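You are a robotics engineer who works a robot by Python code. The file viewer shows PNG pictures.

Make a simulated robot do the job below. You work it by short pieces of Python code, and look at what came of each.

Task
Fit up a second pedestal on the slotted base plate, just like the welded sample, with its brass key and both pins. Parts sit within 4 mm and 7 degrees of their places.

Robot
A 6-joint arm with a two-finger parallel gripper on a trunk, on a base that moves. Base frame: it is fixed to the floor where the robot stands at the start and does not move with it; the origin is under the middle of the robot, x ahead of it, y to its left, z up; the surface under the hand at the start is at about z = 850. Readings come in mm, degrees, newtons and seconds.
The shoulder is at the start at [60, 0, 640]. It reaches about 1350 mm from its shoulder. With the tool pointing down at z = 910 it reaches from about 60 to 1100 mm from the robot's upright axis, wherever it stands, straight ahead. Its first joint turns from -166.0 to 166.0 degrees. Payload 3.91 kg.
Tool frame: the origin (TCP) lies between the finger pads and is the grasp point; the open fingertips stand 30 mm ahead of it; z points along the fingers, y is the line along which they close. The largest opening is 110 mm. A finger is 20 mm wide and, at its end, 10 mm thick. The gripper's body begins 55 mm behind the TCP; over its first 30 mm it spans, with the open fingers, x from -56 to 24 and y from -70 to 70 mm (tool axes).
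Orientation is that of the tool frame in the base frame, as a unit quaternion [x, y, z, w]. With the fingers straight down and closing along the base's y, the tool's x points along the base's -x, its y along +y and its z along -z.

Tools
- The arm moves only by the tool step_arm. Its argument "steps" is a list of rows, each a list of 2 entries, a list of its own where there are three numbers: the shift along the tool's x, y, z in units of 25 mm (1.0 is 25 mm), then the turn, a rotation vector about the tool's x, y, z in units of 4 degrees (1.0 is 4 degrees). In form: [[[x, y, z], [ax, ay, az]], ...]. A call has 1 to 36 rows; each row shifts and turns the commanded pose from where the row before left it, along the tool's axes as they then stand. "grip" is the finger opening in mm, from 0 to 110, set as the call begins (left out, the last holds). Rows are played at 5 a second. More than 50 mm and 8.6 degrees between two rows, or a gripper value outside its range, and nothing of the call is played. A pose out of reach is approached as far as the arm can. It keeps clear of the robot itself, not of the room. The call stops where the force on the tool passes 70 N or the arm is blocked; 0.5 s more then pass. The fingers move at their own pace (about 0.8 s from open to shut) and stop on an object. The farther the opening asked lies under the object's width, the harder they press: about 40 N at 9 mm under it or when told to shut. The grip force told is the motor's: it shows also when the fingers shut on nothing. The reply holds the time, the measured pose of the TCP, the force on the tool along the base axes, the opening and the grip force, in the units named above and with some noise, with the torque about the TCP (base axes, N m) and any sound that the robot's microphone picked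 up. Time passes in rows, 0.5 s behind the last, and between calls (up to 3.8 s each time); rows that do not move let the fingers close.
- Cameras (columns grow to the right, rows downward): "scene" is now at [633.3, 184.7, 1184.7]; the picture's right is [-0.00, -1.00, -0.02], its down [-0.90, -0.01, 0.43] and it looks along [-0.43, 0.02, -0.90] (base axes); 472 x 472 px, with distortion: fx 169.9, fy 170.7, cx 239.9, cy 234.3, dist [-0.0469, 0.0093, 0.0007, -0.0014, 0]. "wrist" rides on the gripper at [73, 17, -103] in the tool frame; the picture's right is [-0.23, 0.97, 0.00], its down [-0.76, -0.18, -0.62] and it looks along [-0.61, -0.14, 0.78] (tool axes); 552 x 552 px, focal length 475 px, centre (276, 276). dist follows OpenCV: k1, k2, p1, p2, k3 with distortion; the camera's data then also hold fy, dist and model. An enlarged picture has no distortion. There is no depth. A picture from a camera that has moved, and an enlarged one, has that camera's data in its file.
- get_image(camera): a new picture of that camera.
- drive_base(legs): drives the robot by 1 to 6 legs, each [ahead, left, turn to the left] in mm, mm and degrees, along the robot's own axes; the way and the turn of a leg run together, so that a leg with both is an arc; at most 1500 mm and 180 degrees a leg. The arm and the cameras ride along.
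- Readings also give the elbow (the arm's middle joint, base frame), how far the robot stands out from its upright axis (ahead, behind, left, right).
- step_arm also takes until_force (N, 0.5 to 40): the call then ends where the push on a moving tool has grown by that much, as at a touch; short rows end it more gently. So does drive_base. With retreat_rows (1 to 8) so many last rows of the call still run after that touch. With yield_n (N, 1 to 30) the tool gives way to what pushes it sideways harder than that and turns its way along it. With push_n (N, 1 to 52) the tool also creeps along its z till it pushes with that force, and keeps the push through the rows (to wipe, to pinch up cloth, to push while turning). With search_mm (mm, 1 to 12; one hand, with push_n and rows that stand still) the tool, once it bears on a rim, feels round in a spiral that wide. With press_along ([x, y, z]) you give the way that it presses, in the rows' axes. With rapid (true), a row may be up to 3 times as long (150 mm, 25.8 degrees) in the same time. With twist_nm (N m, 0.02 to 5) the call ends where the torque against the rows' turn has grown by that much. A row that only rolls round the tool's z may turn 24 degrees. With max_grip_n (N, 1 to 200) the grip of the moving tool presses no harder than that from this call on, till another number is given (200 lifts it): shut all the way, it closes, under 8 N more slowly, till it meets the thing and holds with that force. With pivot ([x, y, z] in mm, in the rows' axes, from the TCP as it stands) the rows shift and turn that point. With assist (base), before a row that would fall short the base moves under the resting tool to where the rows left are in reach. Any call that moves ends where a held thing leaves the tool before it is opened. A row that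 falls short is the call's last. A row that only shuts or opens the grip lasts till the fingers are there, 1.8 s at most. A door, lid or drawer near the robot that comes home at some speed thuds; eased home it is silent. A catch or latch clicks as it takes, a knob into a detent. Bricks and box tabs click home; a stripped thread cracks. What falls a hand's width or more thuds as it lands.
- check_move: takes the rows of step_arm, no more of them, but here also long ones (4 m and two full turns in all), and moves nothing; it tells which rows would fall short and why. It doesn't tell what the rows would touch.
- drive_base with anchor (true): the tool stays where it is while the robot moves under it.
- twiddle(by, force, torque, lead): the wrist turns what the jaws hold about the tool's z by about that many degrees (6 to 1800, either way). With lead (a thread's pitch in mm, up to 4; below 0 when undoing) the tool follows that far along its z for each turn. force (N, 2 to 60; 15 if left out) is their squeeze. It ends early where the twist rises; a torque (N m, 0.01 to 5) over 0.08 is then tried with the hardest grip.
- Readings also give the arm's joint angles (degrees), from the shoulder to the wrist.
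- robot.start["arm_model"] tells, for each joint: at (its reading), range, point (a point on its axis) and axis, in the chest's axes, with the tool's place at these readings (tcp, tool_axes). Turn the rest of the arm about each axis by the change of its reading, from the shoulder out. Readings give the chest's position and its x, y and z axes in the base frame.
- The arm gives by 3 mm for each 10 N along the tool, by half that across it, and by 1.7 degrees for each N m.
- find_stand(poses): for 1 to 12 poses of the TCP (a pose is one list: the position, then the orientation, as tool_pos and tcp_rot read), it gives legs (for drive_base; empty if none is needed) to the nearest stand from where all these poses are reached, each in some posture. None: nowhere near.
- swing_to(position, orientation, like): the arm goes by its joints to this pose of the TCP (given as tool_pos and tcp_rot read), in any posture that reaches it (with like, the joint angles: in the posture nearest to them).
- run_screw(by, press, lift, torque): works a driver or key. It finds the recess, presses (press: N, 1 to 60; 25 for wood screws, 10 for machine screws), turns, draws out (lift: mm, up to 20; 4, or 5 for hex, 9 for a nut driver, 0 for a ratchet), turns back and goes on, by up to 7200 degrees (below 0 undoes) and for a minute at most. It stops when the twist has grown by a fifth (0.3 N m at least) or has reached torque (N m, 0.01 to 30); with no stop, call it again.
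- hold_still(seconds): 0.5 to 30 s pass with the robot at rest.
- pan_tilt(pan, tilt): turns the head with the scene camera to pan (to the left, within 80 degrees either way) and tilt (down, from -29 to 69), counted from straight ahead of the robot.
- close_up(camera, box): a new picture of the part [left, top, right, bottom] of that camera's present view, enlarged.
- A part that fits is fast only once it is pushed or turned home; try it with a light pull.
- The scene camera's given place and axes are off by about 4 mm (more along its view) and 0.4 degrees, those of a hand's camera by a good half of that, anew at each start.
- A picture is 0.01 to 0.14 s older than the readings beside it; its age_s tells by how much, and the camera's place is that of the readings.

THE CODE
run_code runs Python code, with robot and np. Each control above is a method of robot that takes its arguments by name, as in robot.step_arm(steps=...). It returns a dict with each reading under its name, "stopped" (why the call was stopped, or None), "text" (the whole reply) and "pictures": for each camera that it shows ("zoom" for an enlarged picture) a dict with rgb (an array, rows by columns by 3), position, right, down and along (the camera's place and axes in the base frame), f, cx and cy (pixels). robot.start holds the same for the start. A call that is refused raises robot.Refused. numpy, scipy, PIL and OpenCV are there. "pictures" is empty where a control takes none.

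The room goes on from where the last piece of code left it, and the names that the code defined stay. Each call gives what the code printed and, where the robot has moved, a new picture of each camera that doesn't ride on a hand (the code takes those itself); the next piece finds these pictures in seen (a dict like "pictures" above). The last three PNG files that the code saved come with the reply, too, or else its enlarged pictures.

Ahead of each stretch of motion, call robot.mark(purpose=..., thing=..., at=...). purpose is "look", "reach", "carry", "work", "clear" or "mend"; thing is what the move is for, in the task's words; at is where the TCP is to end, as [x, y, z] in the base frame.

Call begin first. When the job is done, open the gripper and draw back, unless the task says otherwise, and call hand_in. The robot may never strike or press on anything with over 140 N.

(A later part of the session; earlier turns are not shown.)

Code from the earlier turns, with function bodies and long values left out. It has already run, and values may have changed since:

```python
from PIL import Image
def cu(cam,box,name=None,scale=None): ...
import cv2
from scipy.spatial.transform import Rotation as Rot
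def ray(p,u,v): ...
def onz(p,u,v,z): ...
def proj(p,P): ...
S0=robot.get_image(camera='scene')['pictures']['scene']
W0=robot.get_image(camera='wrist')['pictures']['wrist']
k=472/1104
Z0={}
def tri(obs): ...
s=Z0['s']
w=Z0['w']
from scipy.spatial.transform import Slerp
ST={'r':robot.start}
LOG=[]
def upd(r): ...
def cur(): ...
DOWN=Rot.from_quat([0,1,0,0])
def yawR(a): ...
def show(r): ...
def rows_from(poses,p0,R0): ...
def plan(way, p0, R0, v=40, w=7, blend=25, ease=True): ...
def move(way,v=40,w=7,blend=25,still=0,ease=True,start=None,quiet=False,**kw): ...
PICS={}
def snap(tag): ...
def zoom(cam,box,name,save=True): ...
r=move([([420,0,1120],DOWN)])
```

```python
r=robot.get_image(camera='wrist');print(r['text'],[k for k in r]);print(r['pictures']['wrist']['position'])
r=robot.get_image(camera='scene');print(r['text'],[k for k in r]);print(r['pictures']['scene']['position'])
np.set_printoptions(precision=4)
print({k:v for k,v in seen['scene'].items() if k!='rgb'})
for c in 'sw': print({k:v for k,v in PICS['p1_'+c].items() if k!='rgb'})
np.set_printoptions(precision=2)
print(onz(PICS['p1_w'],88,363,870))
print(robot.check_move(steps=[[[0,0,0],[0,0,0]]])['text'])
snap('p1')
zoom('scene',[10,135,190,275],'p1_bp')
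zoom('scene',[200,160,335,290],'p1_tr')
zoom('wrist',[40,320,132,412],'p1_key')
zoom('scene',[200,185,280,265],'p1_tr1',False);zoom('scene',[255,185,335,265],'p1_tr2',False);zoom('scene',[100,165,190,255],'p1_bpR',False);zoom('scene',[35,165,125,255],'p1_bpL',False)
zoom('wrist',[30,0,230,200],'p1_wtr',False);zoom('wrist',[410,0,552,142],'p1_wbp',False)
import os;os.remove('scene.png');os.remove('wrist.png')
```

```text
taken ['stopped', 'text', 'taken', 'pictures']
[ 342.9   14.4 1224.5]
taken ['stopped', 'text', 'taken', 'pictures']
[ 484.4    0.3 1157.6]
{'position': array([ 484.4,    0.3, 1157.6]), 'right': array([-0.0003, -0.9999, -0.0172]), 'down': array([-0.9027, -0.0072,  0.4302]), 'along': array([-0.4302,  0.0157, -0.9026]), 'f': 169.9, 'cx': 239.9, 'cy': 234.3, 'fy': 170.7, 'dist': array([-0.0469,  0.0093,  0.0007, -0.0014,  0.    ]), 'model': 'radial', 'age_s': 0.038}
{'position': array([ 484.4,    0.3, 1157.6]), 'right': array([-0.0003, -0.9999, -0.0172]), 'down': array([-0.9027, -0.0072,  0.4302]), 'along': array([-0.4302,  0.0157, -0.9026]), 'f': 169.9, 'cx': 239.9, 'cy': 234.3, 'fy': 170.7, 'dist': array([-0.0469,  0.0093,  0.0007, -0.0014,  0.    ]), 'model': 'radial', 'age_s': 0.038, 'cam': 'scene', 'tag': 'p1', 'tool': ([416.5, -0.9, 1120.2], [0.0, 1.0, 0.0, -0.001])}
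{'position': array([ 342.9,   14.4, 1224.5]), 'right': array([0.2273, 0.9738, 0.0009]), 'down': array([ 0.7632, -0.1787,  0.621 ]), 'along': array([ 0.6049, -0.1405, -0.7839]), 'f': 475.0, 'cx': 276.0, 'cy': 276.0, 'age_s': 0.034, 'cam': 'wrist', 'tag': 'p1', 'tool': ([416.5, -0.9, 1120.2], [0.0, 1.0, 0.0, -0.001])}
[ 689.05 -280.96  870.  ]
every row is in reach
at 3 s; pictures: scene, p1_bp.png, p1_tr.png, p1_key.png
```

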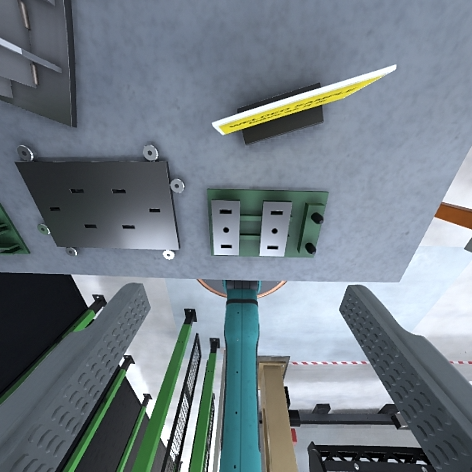

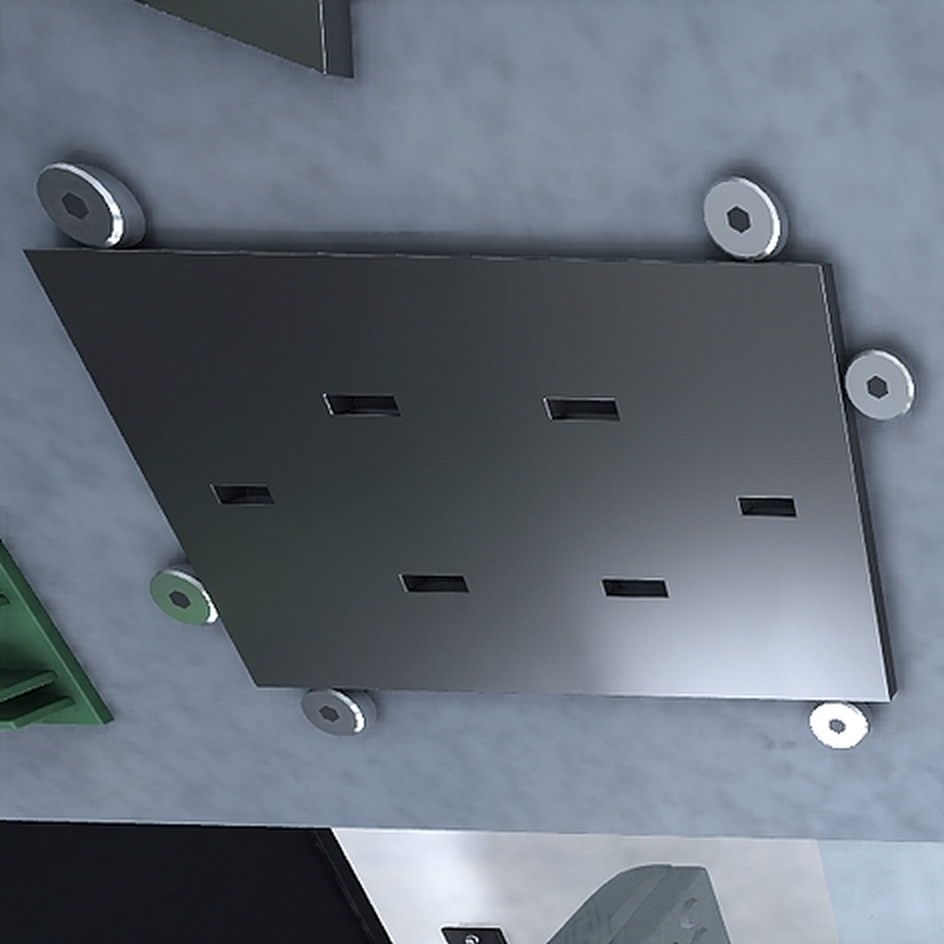

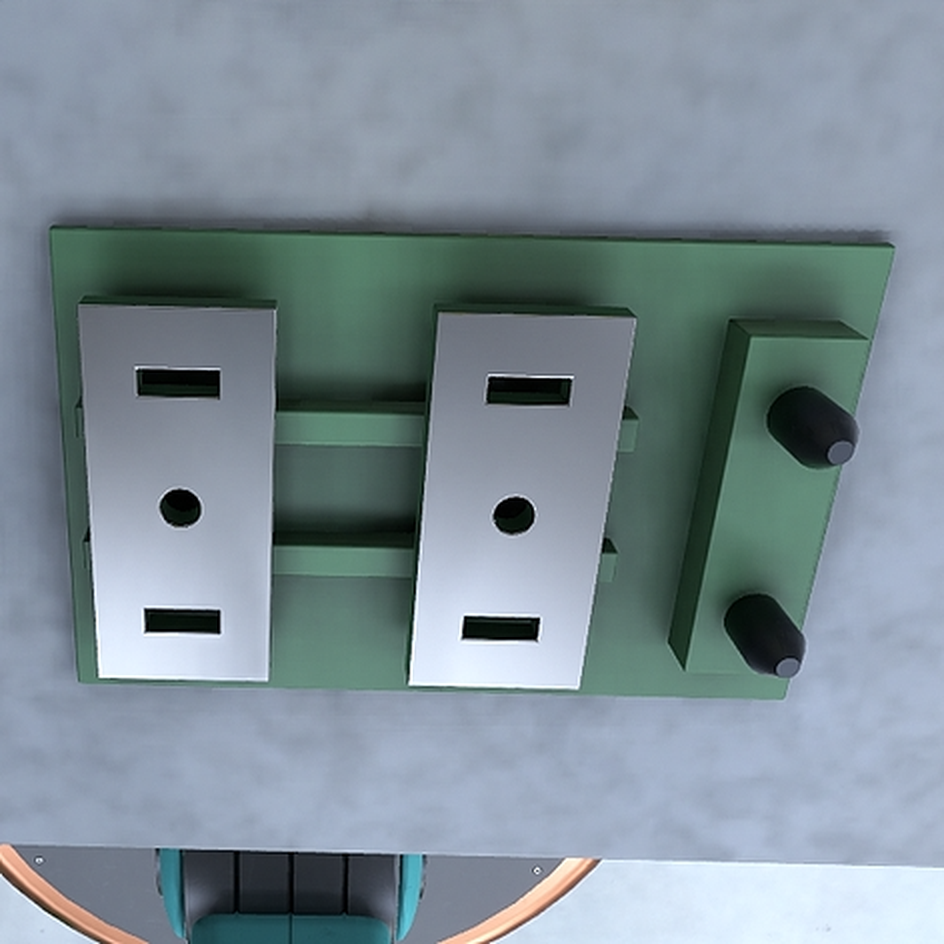

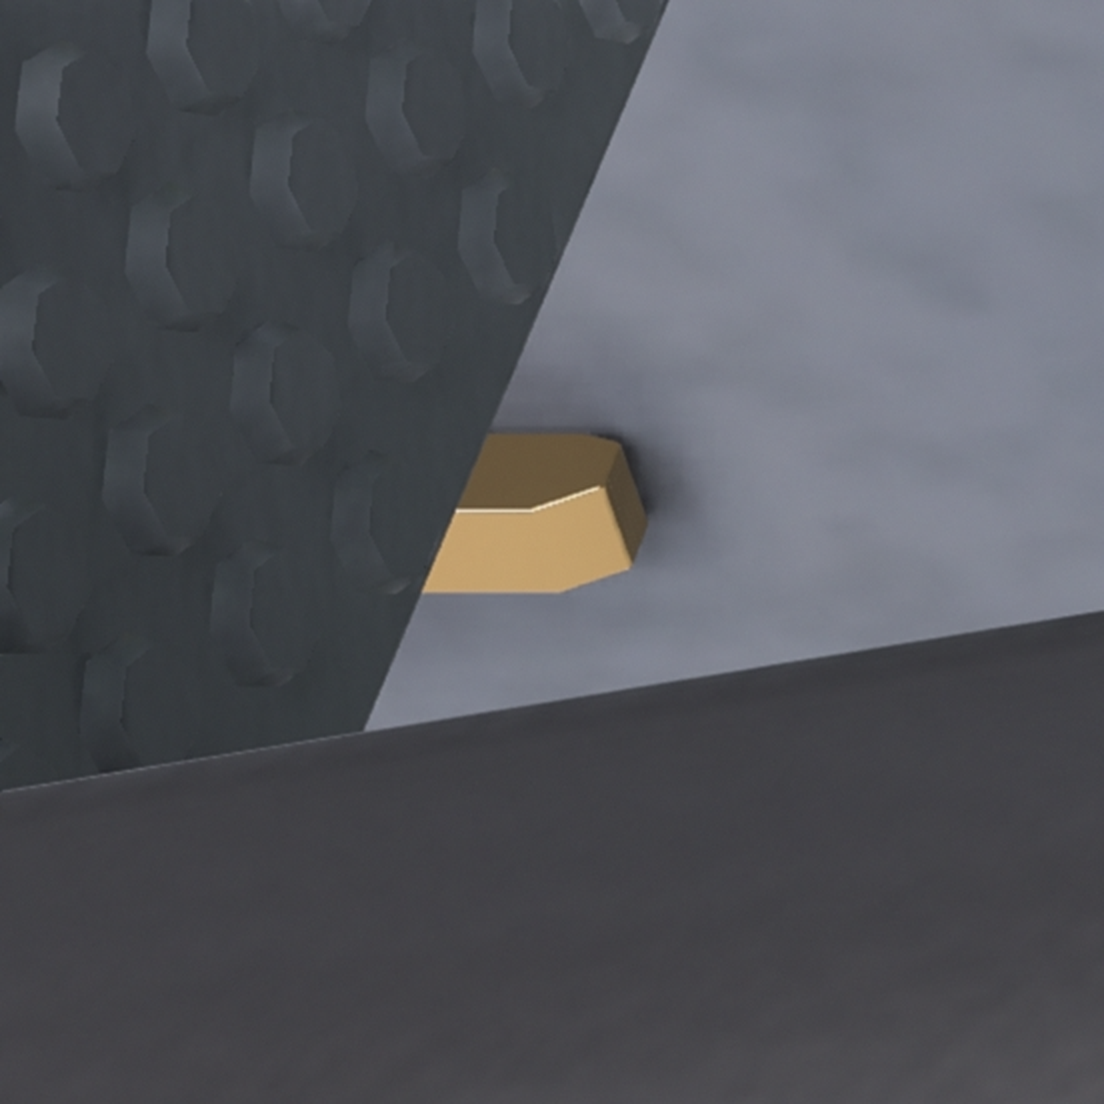

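```python
robot.mark(purpose='reach',thing='first long web plate in the rack',at=[470,590,1050])
r=move([([425,270,1085],yawR(50))],still=2)
snap('p2')
def camrel(tag):
    for c in 'sw':
        p=PICS[tag+'_'+c];t,q=p['tool'];R=Rot.from_quat(q)
        print(tag,c,R.inv().apply(p['position']-np.array(t)),np.round(R.inv().apply(p['right']),4).tolist(),np.round(R.inv().apply(p['along']),4).tolist())
for t in ['p0','p1','p2']: camrel(t)
print(r['text'])
```

```text
t 5.8 pos [424.9, 269.0, 1085.1] rot [-0.35  0.   49.8 ] F [0.0, 0.7, 0.2] M [0.01, -0.02, 0.02] w 109.9 g 0.1 stop None
    ['mean force: [-0.04, 0.46, -0.02]', "joints allow a turn about the tool's z of: [180.0, -150.0]"]
p0 s [-67.2   1.5 -36.1] [0.0003, -0.9999, 0.0173] [0.4295, 0.0157, 0.9029]
p0 w [  73.7   16.5 -103.1] [-0.2286, 0.9735, -0.001] [-0.606, -0.1415, 0.7828]
p1 s [-67.83   1.2  -37.54] [0.0003, -0.9999, 0.0172] [0.4284, 0.0157, 0.9035]
p1 w [  73.81   15.3  -104.15] [-0.2273, 0.9738, -0.0014] [-0.6065, -0.1405, 0.7827]
p2 s [-68.55   1.77 -37.28] [-0.0008, -0.9999, 0.0172] [0.4284, 0.0152, 0.9035]
p2 w [  74.16   16.85 -103.91] [-0.226, 0.9742, -0.0011] [-0.6067, -0.1399, 0.7826]
t: 5.8
tool_pos: [424.9, 269.0, 1085.1]
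tcp_rot: [-0.421, 0.907, -0.003, 0.0]
contact_force: [0.0, 0.7, 0.2]
mean force: [-0.04, 0.46, -0.02]
moment: [0.01, -0.02, 0.02]
width: 109.9
grasp_force: 0.1
joint angles: [-36.6, -13.6, 0.0, 101.6, -0.3, 91.9, -13.2]
elbow: [-15.3, -57.2, 1225.6]
joints allow a turn about the tool's z of: [180.0, -150.0]
robot x, y, heading: [2.7, 1.0, -0.1]
stands out: [523.0, 305.0, 378.0, 305.0]
chest position: [60.8, 0.5, 639.2]
chest axes: [[1.0, 0.0001, -0.0017], [-0.0001, 1.0, -0.0006], [0.0017, 0.0006, 1.0]]
head pan, tilt: [1.0, 25.4]
at 6 s; pictures: scene, scene.png, wrist.png
```

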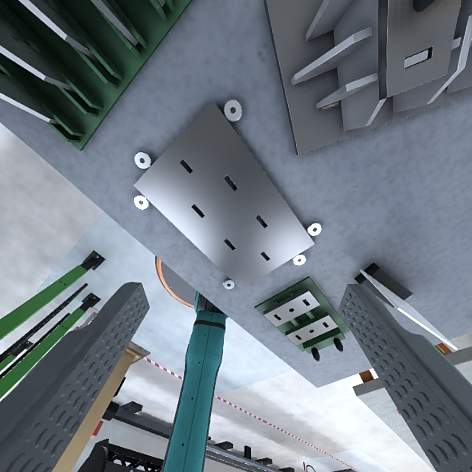

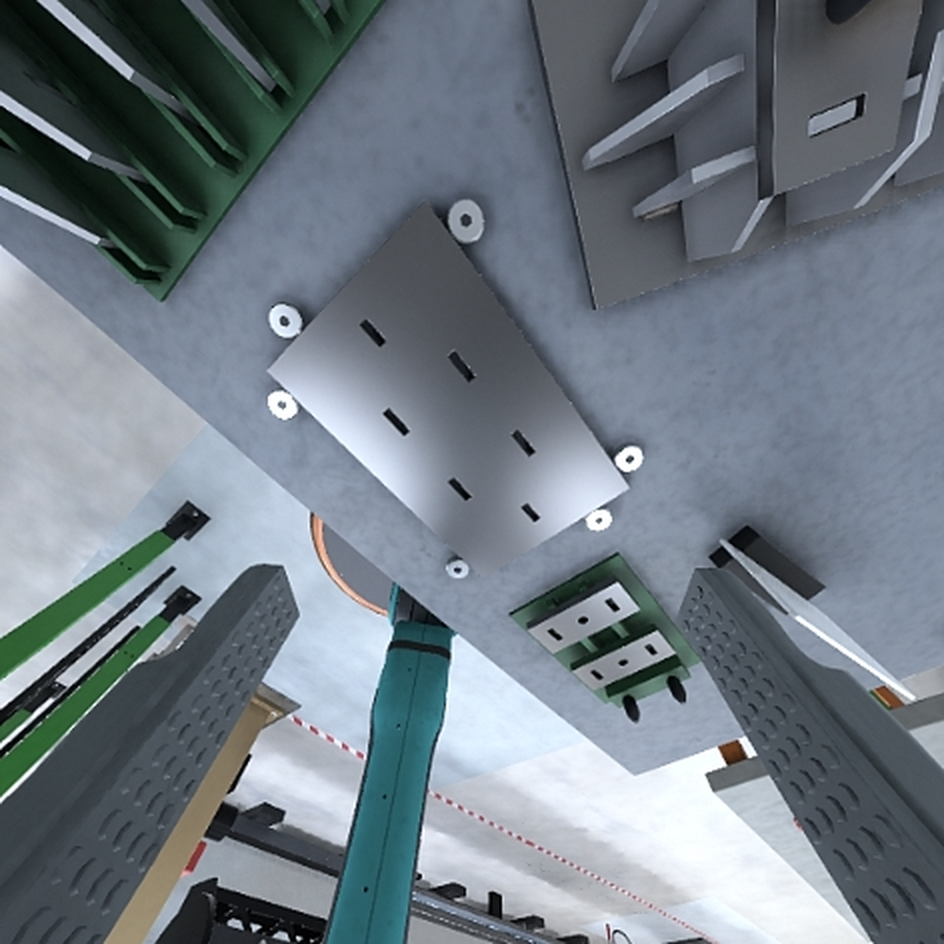

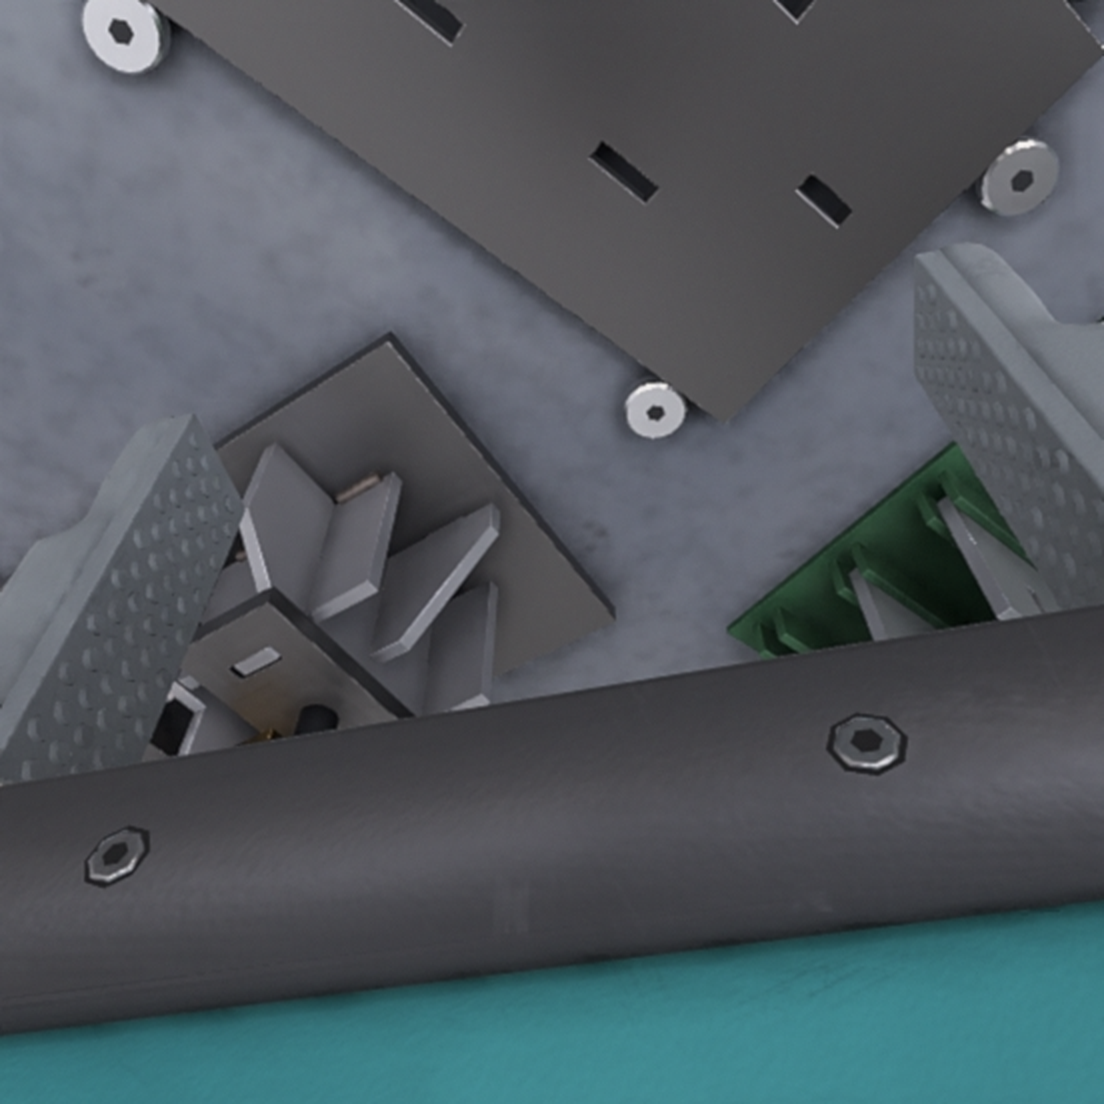

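```python
import time
t0=time.time()
zoom('scene',[125,90,330,295],'p2_bp')
print(time.time()-t0)
zoom('scene',[170,150,250,230],'p2_bpL');zoom('scene',[205,195,285,275],'p2_bpR',False)
zoom('scene',[260,0,472,212],'p2_sm',False);zoom('scene',[0,0,200,200],'p2_rk',False)
zoom('wrist',[270,0,552,282],'p2_wbp');zoom('wrist',[20,0,250,230],'p2_wbp2',False);zoom('wrist',[70,150,320,400],'p2_wsm',False)
print(time.time()-t0)
for n in ['p2_bp','p2_bpL','p2_wbp']: print({k:v for k,v in PICS[n].items() if k!='rgb'})
```

```text
1.3806359767913818
7.603353500366211
{'position': array([ 467.7,  322.7, 1122.2]), 'right': array([ 0.76, -0.64, -0.01]), 'down': array([-0.58, -0.69,  0.43]), 'along': array([-0.29, -0.32, -0.9 ]), 'f': 374.3, 'cx': 264.0, 'cy': 333.5, 'age_s': 0.049, 'cam': 'scene', 'tag': 'p2', 'tool': ([424.9, 269.0, 1085.1], [-0.421, 0.907, -0.003, 0.0])}
{'position': array([ 467.7,  322.7, 1122.2]), 'right': array([ 0.76, -0.64, -0.01]), 'down': array([-0.58, -0.69,  0.43]), 'along': array([-0.29, -0.32, -0.9 ]), 'f': 985.7, 'cx': 412.3, 'cy': 496.2, 'age_s': 0.049, 'cam': 'scene', 'tag': 'p2', 'tool': ([424.9, 269.0, 1085.1], [-0.421, 0.907, -0.003, 0.0])}
{'position': array([ 363.9,  223.8, 1189.1]), 'right': array([-0.6,  0.8, -0. ]), 'down': array([0.63, 0.47, 0.62]), 'along': array([ 0.5 ,  0.37, -0.78]), 'f': 929.8, 'cx': 11.7, 'cy': 540.3, 'age_s': 0.045, 'cam': 'wrist', 'tag': 'p2', 'tool': ([424.9, 269.0, 1085.1], [-0.421, 0.907, -0.003, 0.0])}
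at 6 s; pictures: p2_bp.png, p2_bpL.png, p2_wbp.png
```

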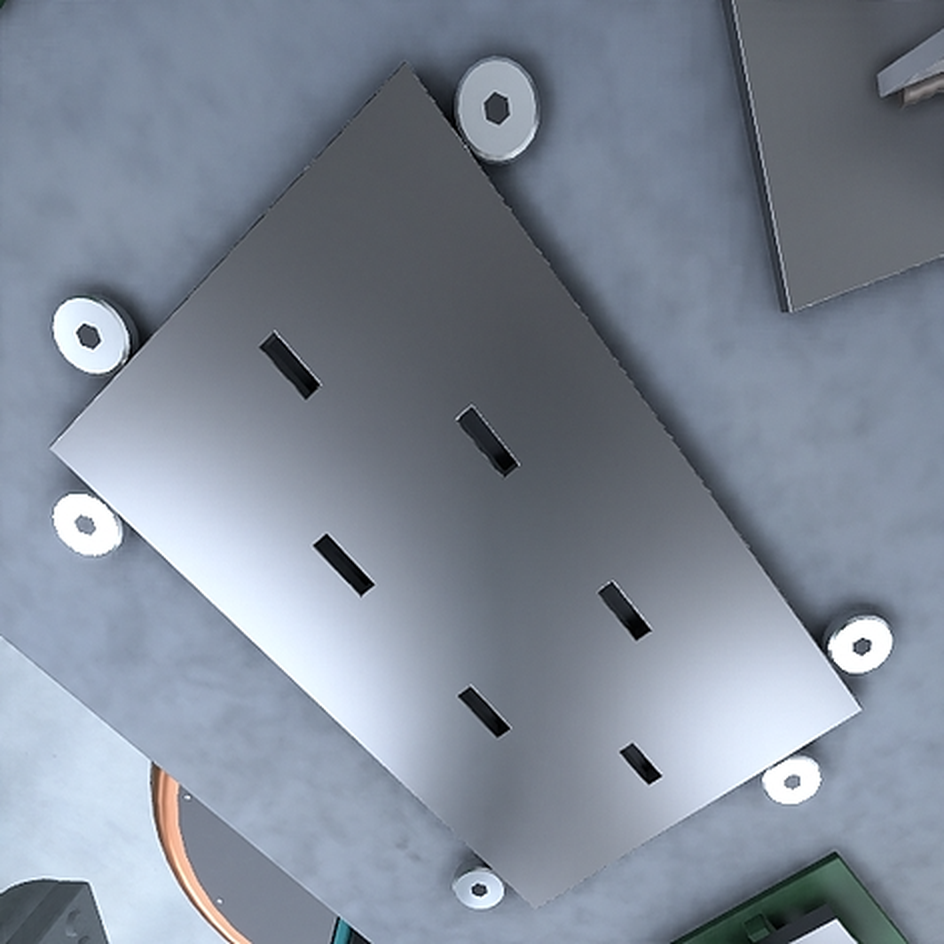

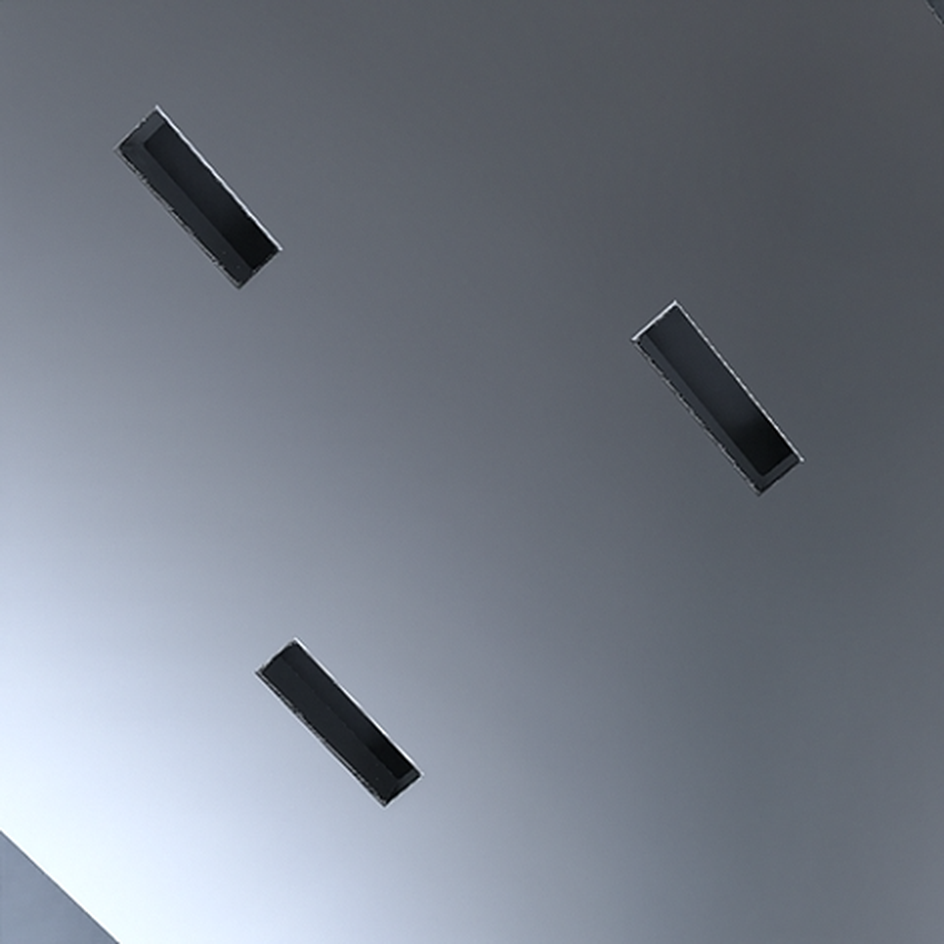

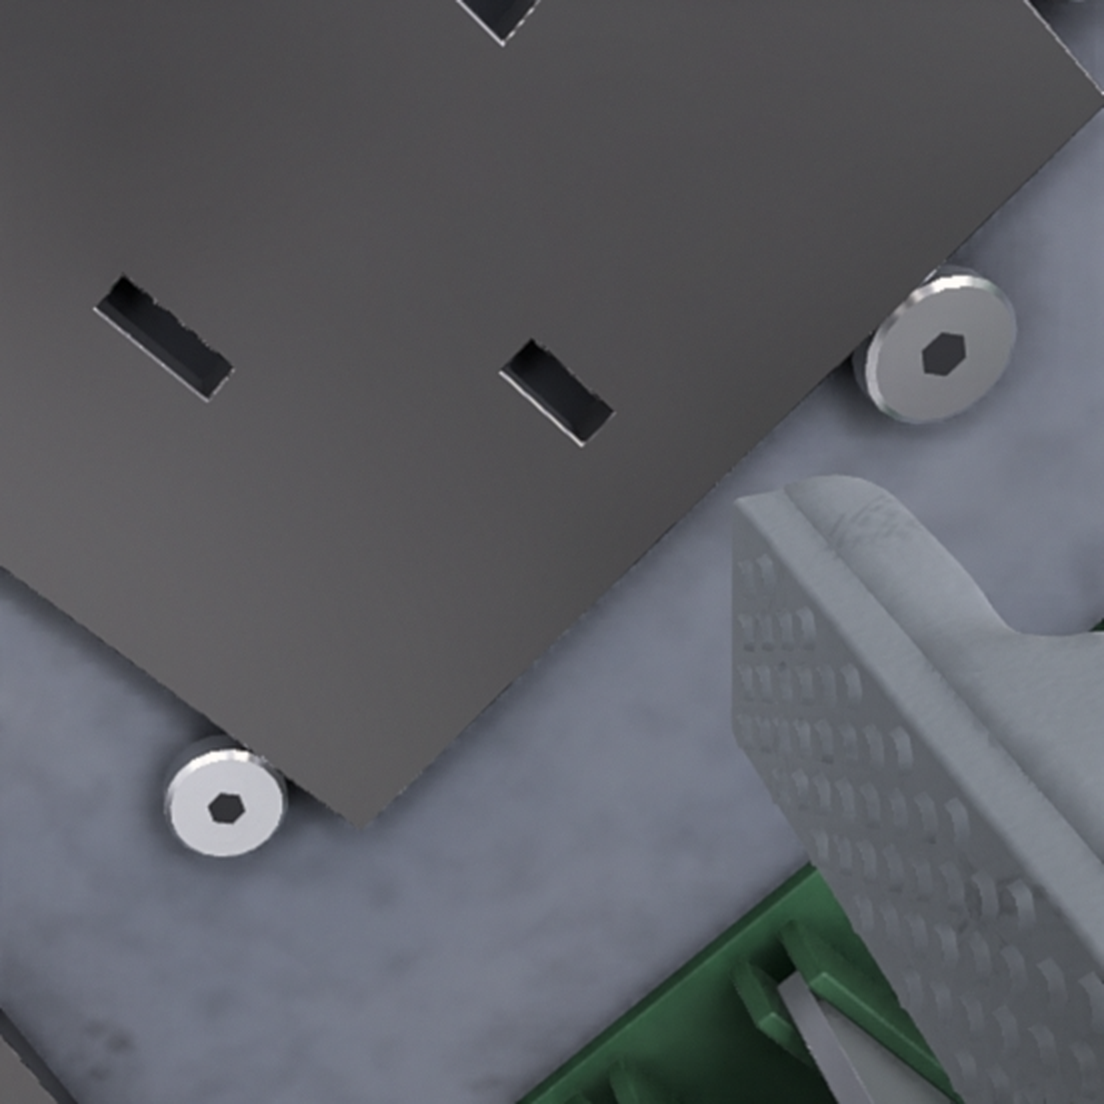

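```python
r=move([([445,535,1100],yawR(85))],still=2)
snap('p3');camrel('p3')
```

```text
t 8.1 pos [445.9, 537.1, 1102.1] rot [-0.13  0.   85.38] F [-0.6, -0.3, 0.2] M [-0.01, 0.0, -0.01] w 109.9 g 0.1 stop None
    ['mean force: [-0.18, 0.71, 0.34]', "joints allow a turn about the tool's z of: [200.0, -140.0]"]
p3 s [-68.3    2.06 -36.2 ] [0.0017, -0.9999, 0.0166] [0.4269, 0.0158, 0.9042]
p3 w [  73.22   17.82 -101.73] [-0.23, 0.9732, 0.0012] [-0.608, -0.1445, 0.7807]
at 8 s; pictures: scene, scene.png, wrist.png
```

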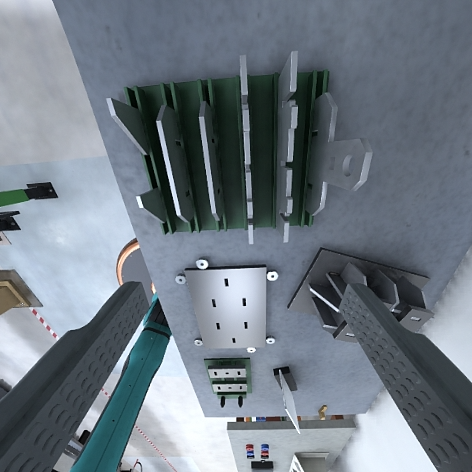

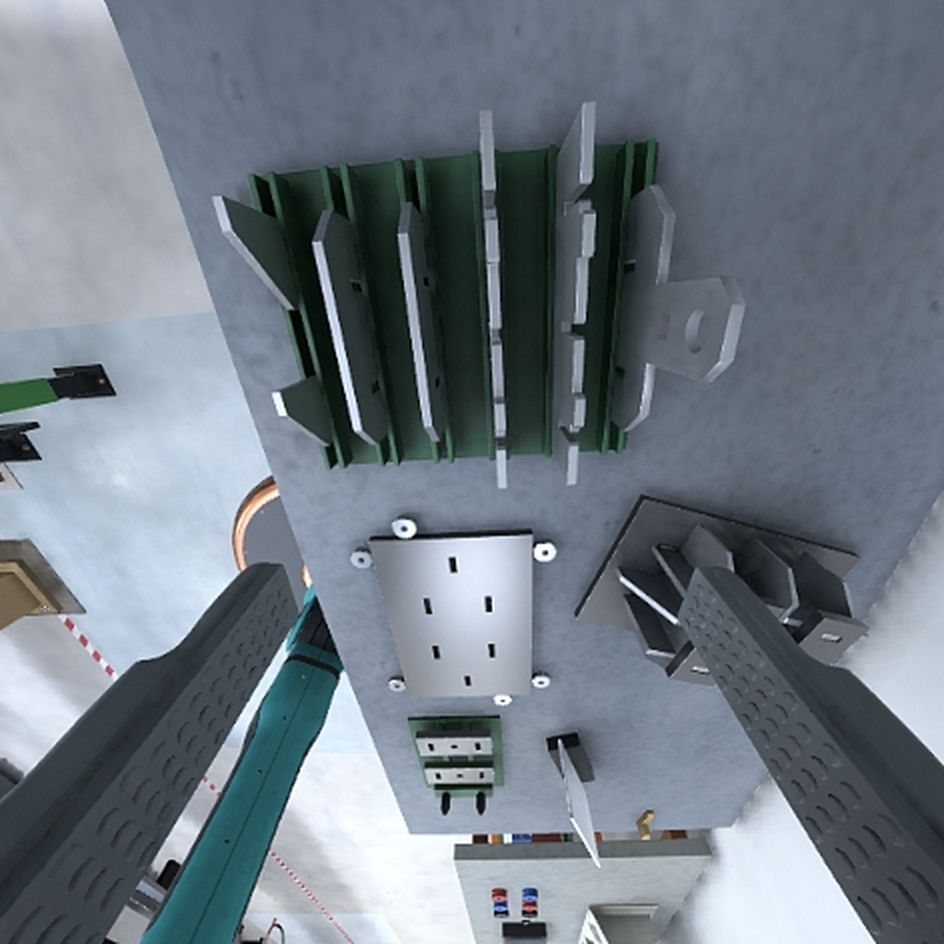

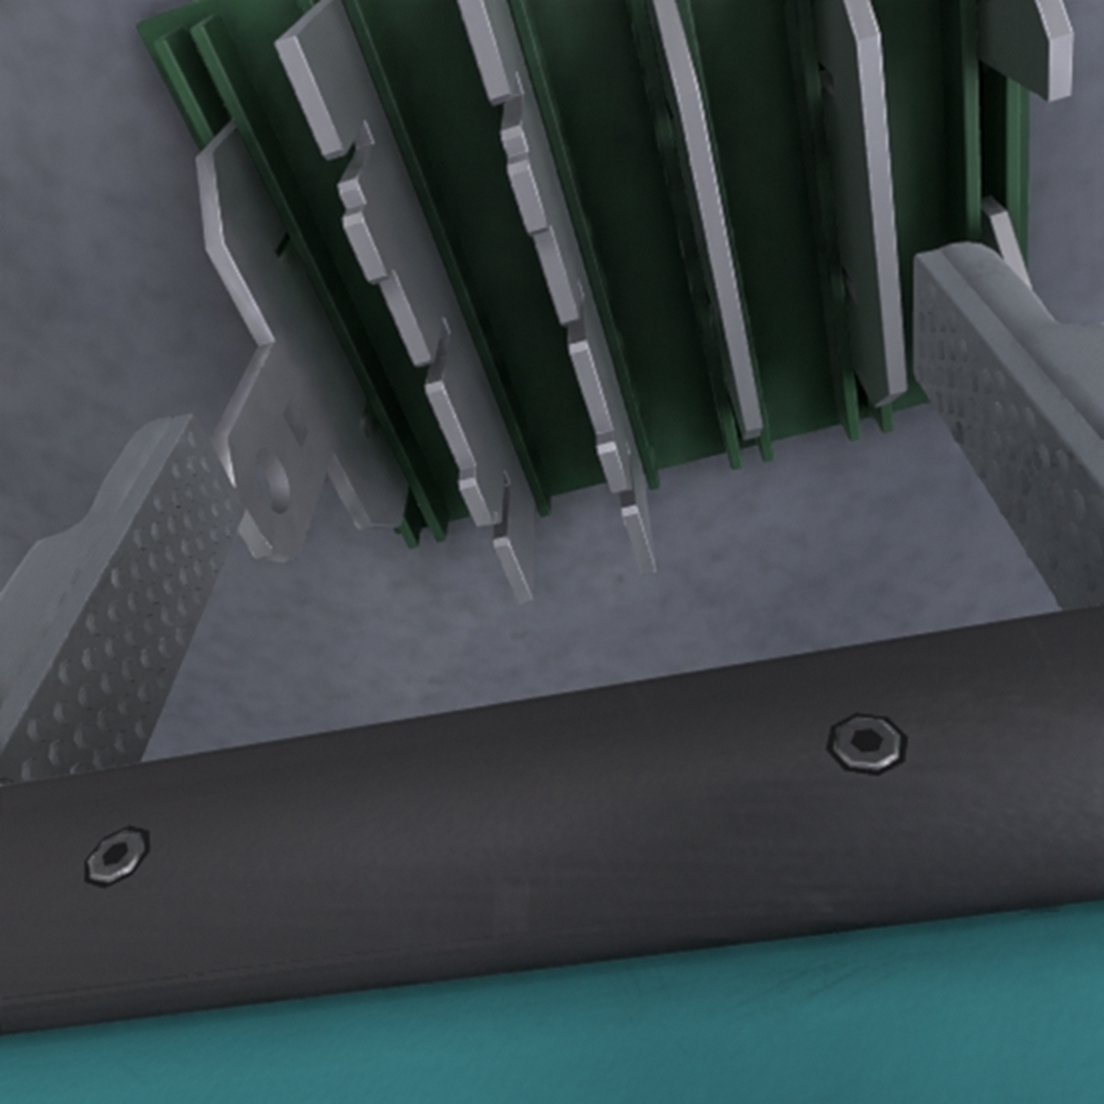

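```python
def Rc(p): return np.array([p['right'],p['down'],p['along']],float).T
for t in ['p0','p1','p2','p3']:
    s=PICS[t+'_s'];w=PICS[t+'_w'];Rs=Rot.from_matrix(Rc(s));Rw=Rot.from_matrix(Rc(w))
    print(t,Rs.inv().apply(w['position']-s['position']),np.round((Rs.inv()*Rw).as_rotvec(degrees=True),3).tolist())
zoom('scene',[170,250,285,365],'p3_bp')
zoom('scene',[95,70,260,235],'p3_rkL')
zoom('scene',[200,40,410,250],'p3_rkR')
zoom('scene',[215,40,325,150],'p3_w1',False);zoom('scene',[215,140,325,250],'p3_w2',False);zoom('scene',[295,115,385,205],'p3_tall',False);zoom('scene',[285,370,365,450],'p3_key',False)
zoom('scene',[190,340,270,420],'p3_tr',False);zoom('scene',[280,220,440,380],'p3_sm',False)
zoom('wrist',[60,0,370,310],'p3_wa',False);zoom('wrist',[300,0,552,252],'p3_wb',False);zoom('wrist',[120,0,300,180],'p3_wc',False);zoom('wrist',[180,140,360,320],'p3_wd',False)
```

```text
p0 [-16.12 155.91   0.26] [-3.544, 88.52, -141.556]
p1 [-15.21 156.41   0.72] [-3.516, 88.499, -141.658]
p2 [-16.33 157.36   1.17] [-3.536, 88.507, -141.68]
p3 [-16.6  155.87   1.42] [-3.725, 88.545, -141.563]
at 8 s; pictures: p3_bp.png, p3_rkL.png, p3_rkR.png
```

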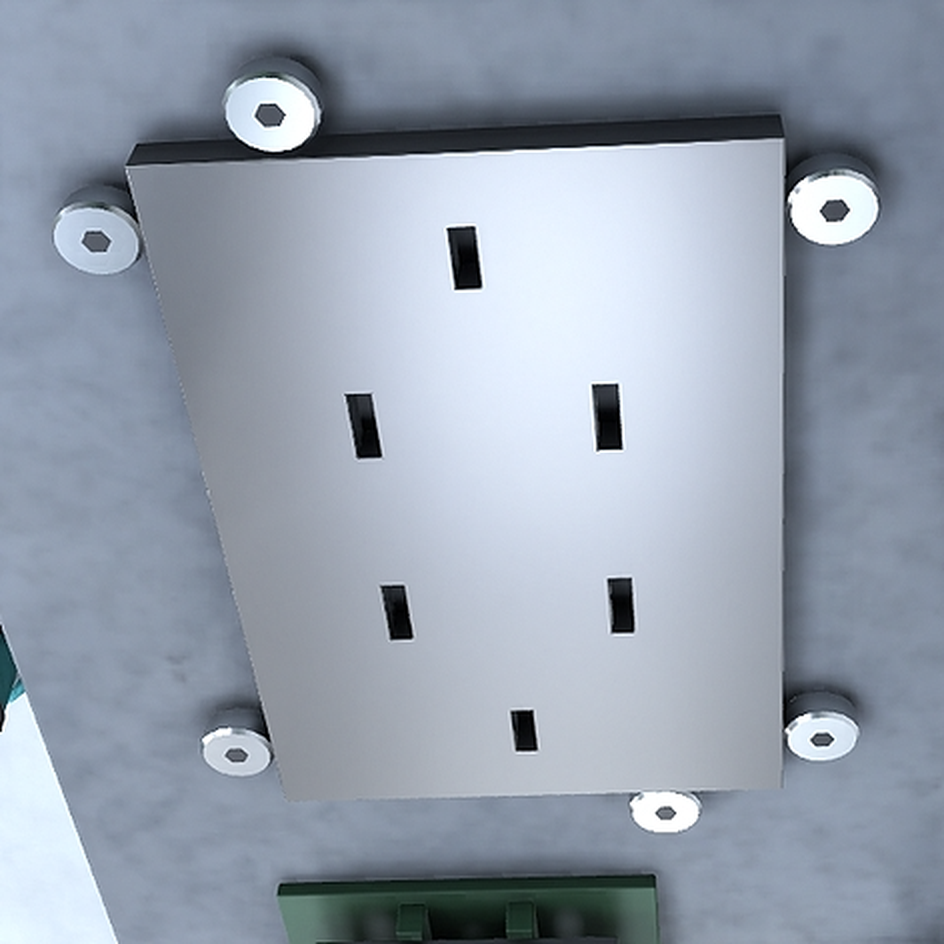

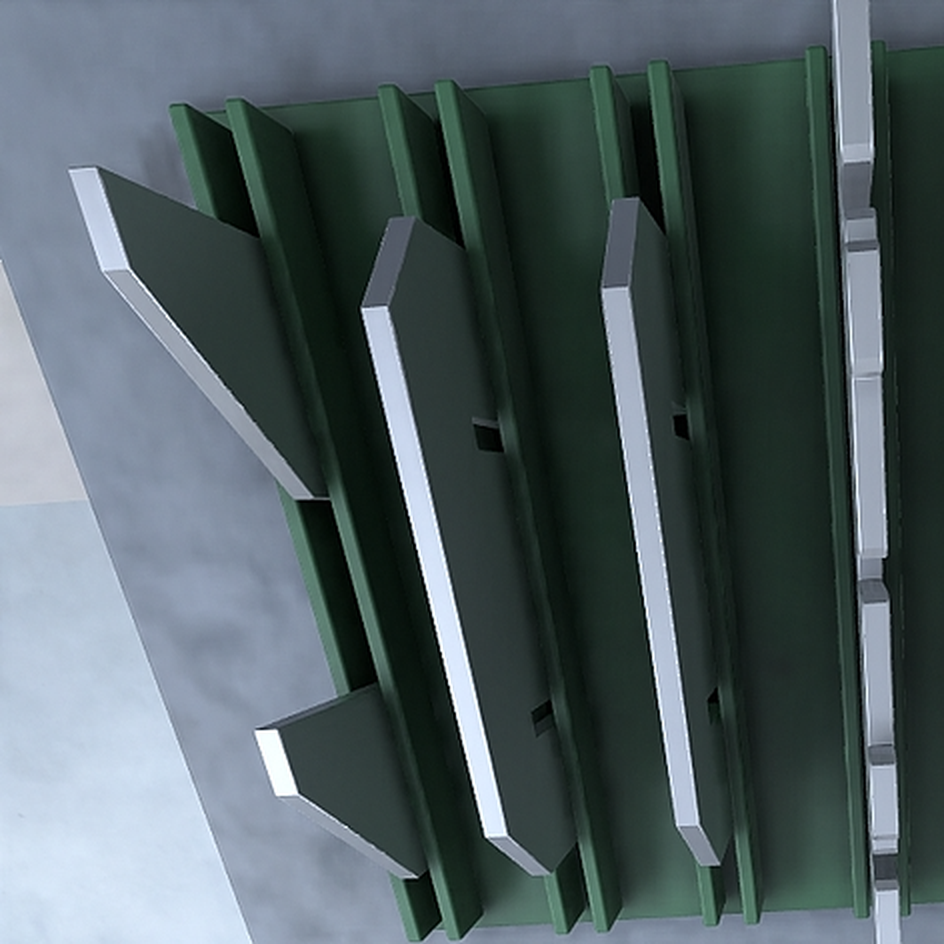

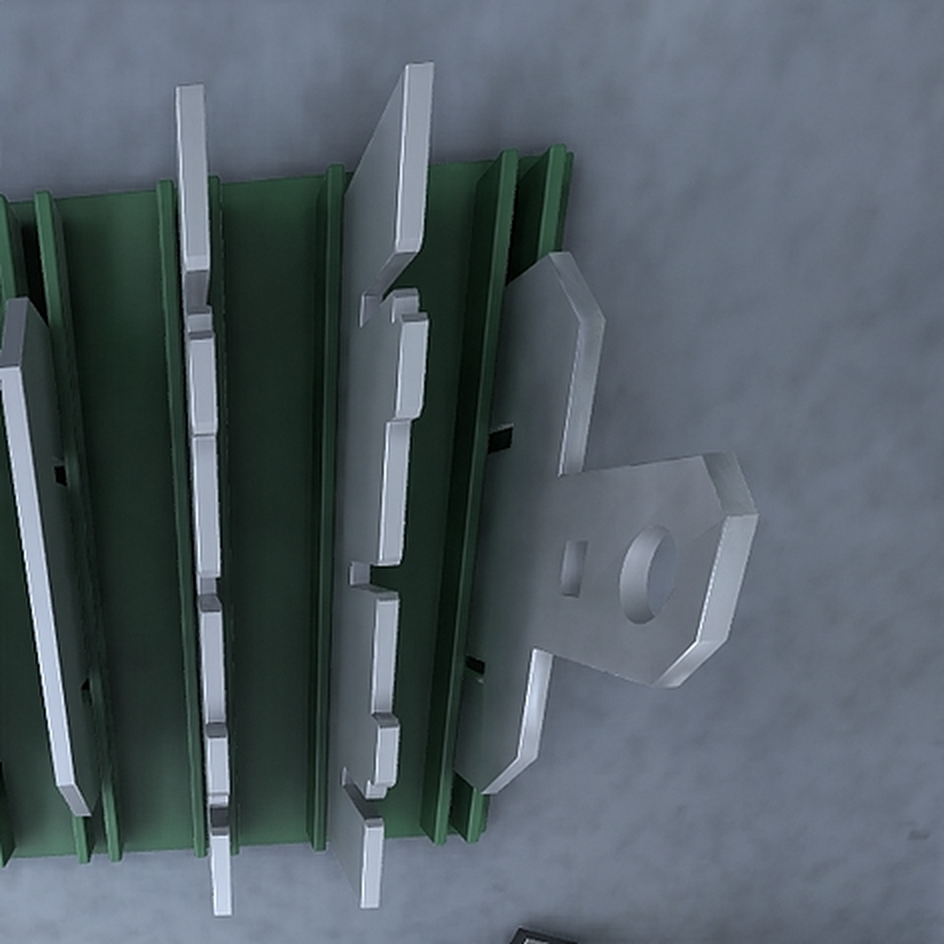

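```python
from scipy.optimize import least_squares
from scipy import ndimage as ndi
OBS=[]
def add(pic,**kw):
    for n,(u,v) in kw.items(): OBS.append((pic,n,u/2,v/2))
def blob(pic,u,v,rad):
    g=PICS[pic]['rgb'].astype(float).mean(2);g=cv2.resize(g,None,fx=4,fy=4,interpolation=cv2.INTER_CUBIC)
    U,V,R=int(u*4),int(v*4),int(rad*4);a,b=max(V-R,0),max(U-R,0);s=g[a:V+R,b:U+R]
    c=np.median(g[V-4:V+5,U-4:U+5]);bg=np.median(np.r_[s[0],s[-1],s[:,0],s[:,-1]])
    lab,_=ndi.label(s<(c+bg)/2);m=ndi.binary_fill_holes(lab==lab[V-a,U-b]);yy,xx=np.nonzero(m)
    return (xx.mean()+b+.5)/4,(yy.mean()+a+.5)/4
add('p0_bp',H1=(133,236),H2=(767,250),H3=(862,384),H4=(739,670),H5=(224,657),H6=(110,557),A=(353,397),B=(568,402),C=(373,546),D=(572,551),E=(209,470),F=(725,483))
add('p1_bp',H1=(75,206),H2=(738,219),H3=(877,386),H4=(837,725),H5=(329,712),H6=(179,599),A=(361,405),B=(581,409),C=(434,583),D=(635,588),E=(242,494),F=(767,507))
add('p2_bp',H1=(496,108),H2=(862,646),H3=(792,781),H4=(479,889),H5=(85,525),H6=(87,336),A=(488,441),B=(625,610),C=(344,565),D=(484,711),E=(290,365),F=(640,763))
add('p3_bp',H1=(834,210),H2=(822,739),H3=(665,813),H4=(236,755),H5=(95,241),H6=(270,115),A=(607,416),B=(621,605),C=(363,425),D=(397,612),E=(464,258),F=(524,731))
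add('p2_wbp',H1=(226,808),H6=(943,354),A=(164,337),E=(557,392))
add('p2_w',H2=(121,31));add('p1_w',H3=(893,44),H2=(996,176))
for i,(pic,n,u,v) in enumerate(OBS):
    if n[0]=='H':
        a,b=blob(pic,u,v,15 if pic=='p2_wbp' else 9.5);print(pic,n,round(a-u,2),round(b-v,2),end=' | ')
        OBS[i]=(pic,n,a,b) if np.hypot(a-u,b-v)<1 else (pic,n,u+.25,v+.25)
    else: OBS[i]=(pic,n,u+.25,v+.25)
def add(pic,**kw):
    for n,(u,v) in kw.items(): OBS.append((pic,n,u/2+.25,v/2+.25))
for n in ['p3_wa','p3_wb','p1_wtr']: Image.fromarray(PICS[n]['rgb']).resize((1104,1104),Image.LANCZOS).save(n+'.png')
```

```text
p0_bp H1 -0.0 0.15 | p0_bp H2 0.47 0.39 | p0_bp H3 0.18 0.47 | p0_bp H4 0.12 0.3 | p0_bp H5 0.31 0.26 | p0_bp H6 0.05 0.51 | p1_bp H1 0.01 -0.0 | p1_bp H2 0.43 0.34 | p1_bp H3 0.16 0.68 | p1_bp H4 0.1 0.5 | p1_bp H5 0.13 0.9 | p1_bp H6 0.42 0.3 | p2_bp H1 0.43 0.37 | p2_bp H2 0.1 0.31 | p2_bp H3 0.33 0.5 | p2_bp H4 0.13 0.57 | p2_bp H5 0.2 0.06 | p2_bp H6 0.85 0.2 | p3_bp H1 0.42 0.39 | p3_bp H2 0.1 0.38 | p3_bp H3 0.43 0.11 | p3_bp H4 0.3 0.25 | p3_bp H5 0.68 0.3 | p3_bp H6 -0.04 0.1 | p2_wbp H1 0.31 0.31 | p2_wbp H6 0.49 0.2 | p2_w H2 0.04 0.4 | p1_w H3 0.24 0.54 | p1_w H2 0.1 -0.07 |
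at 8 s; pictures: p3_wa.png, p3_wb.png, p1_wtr.png
```

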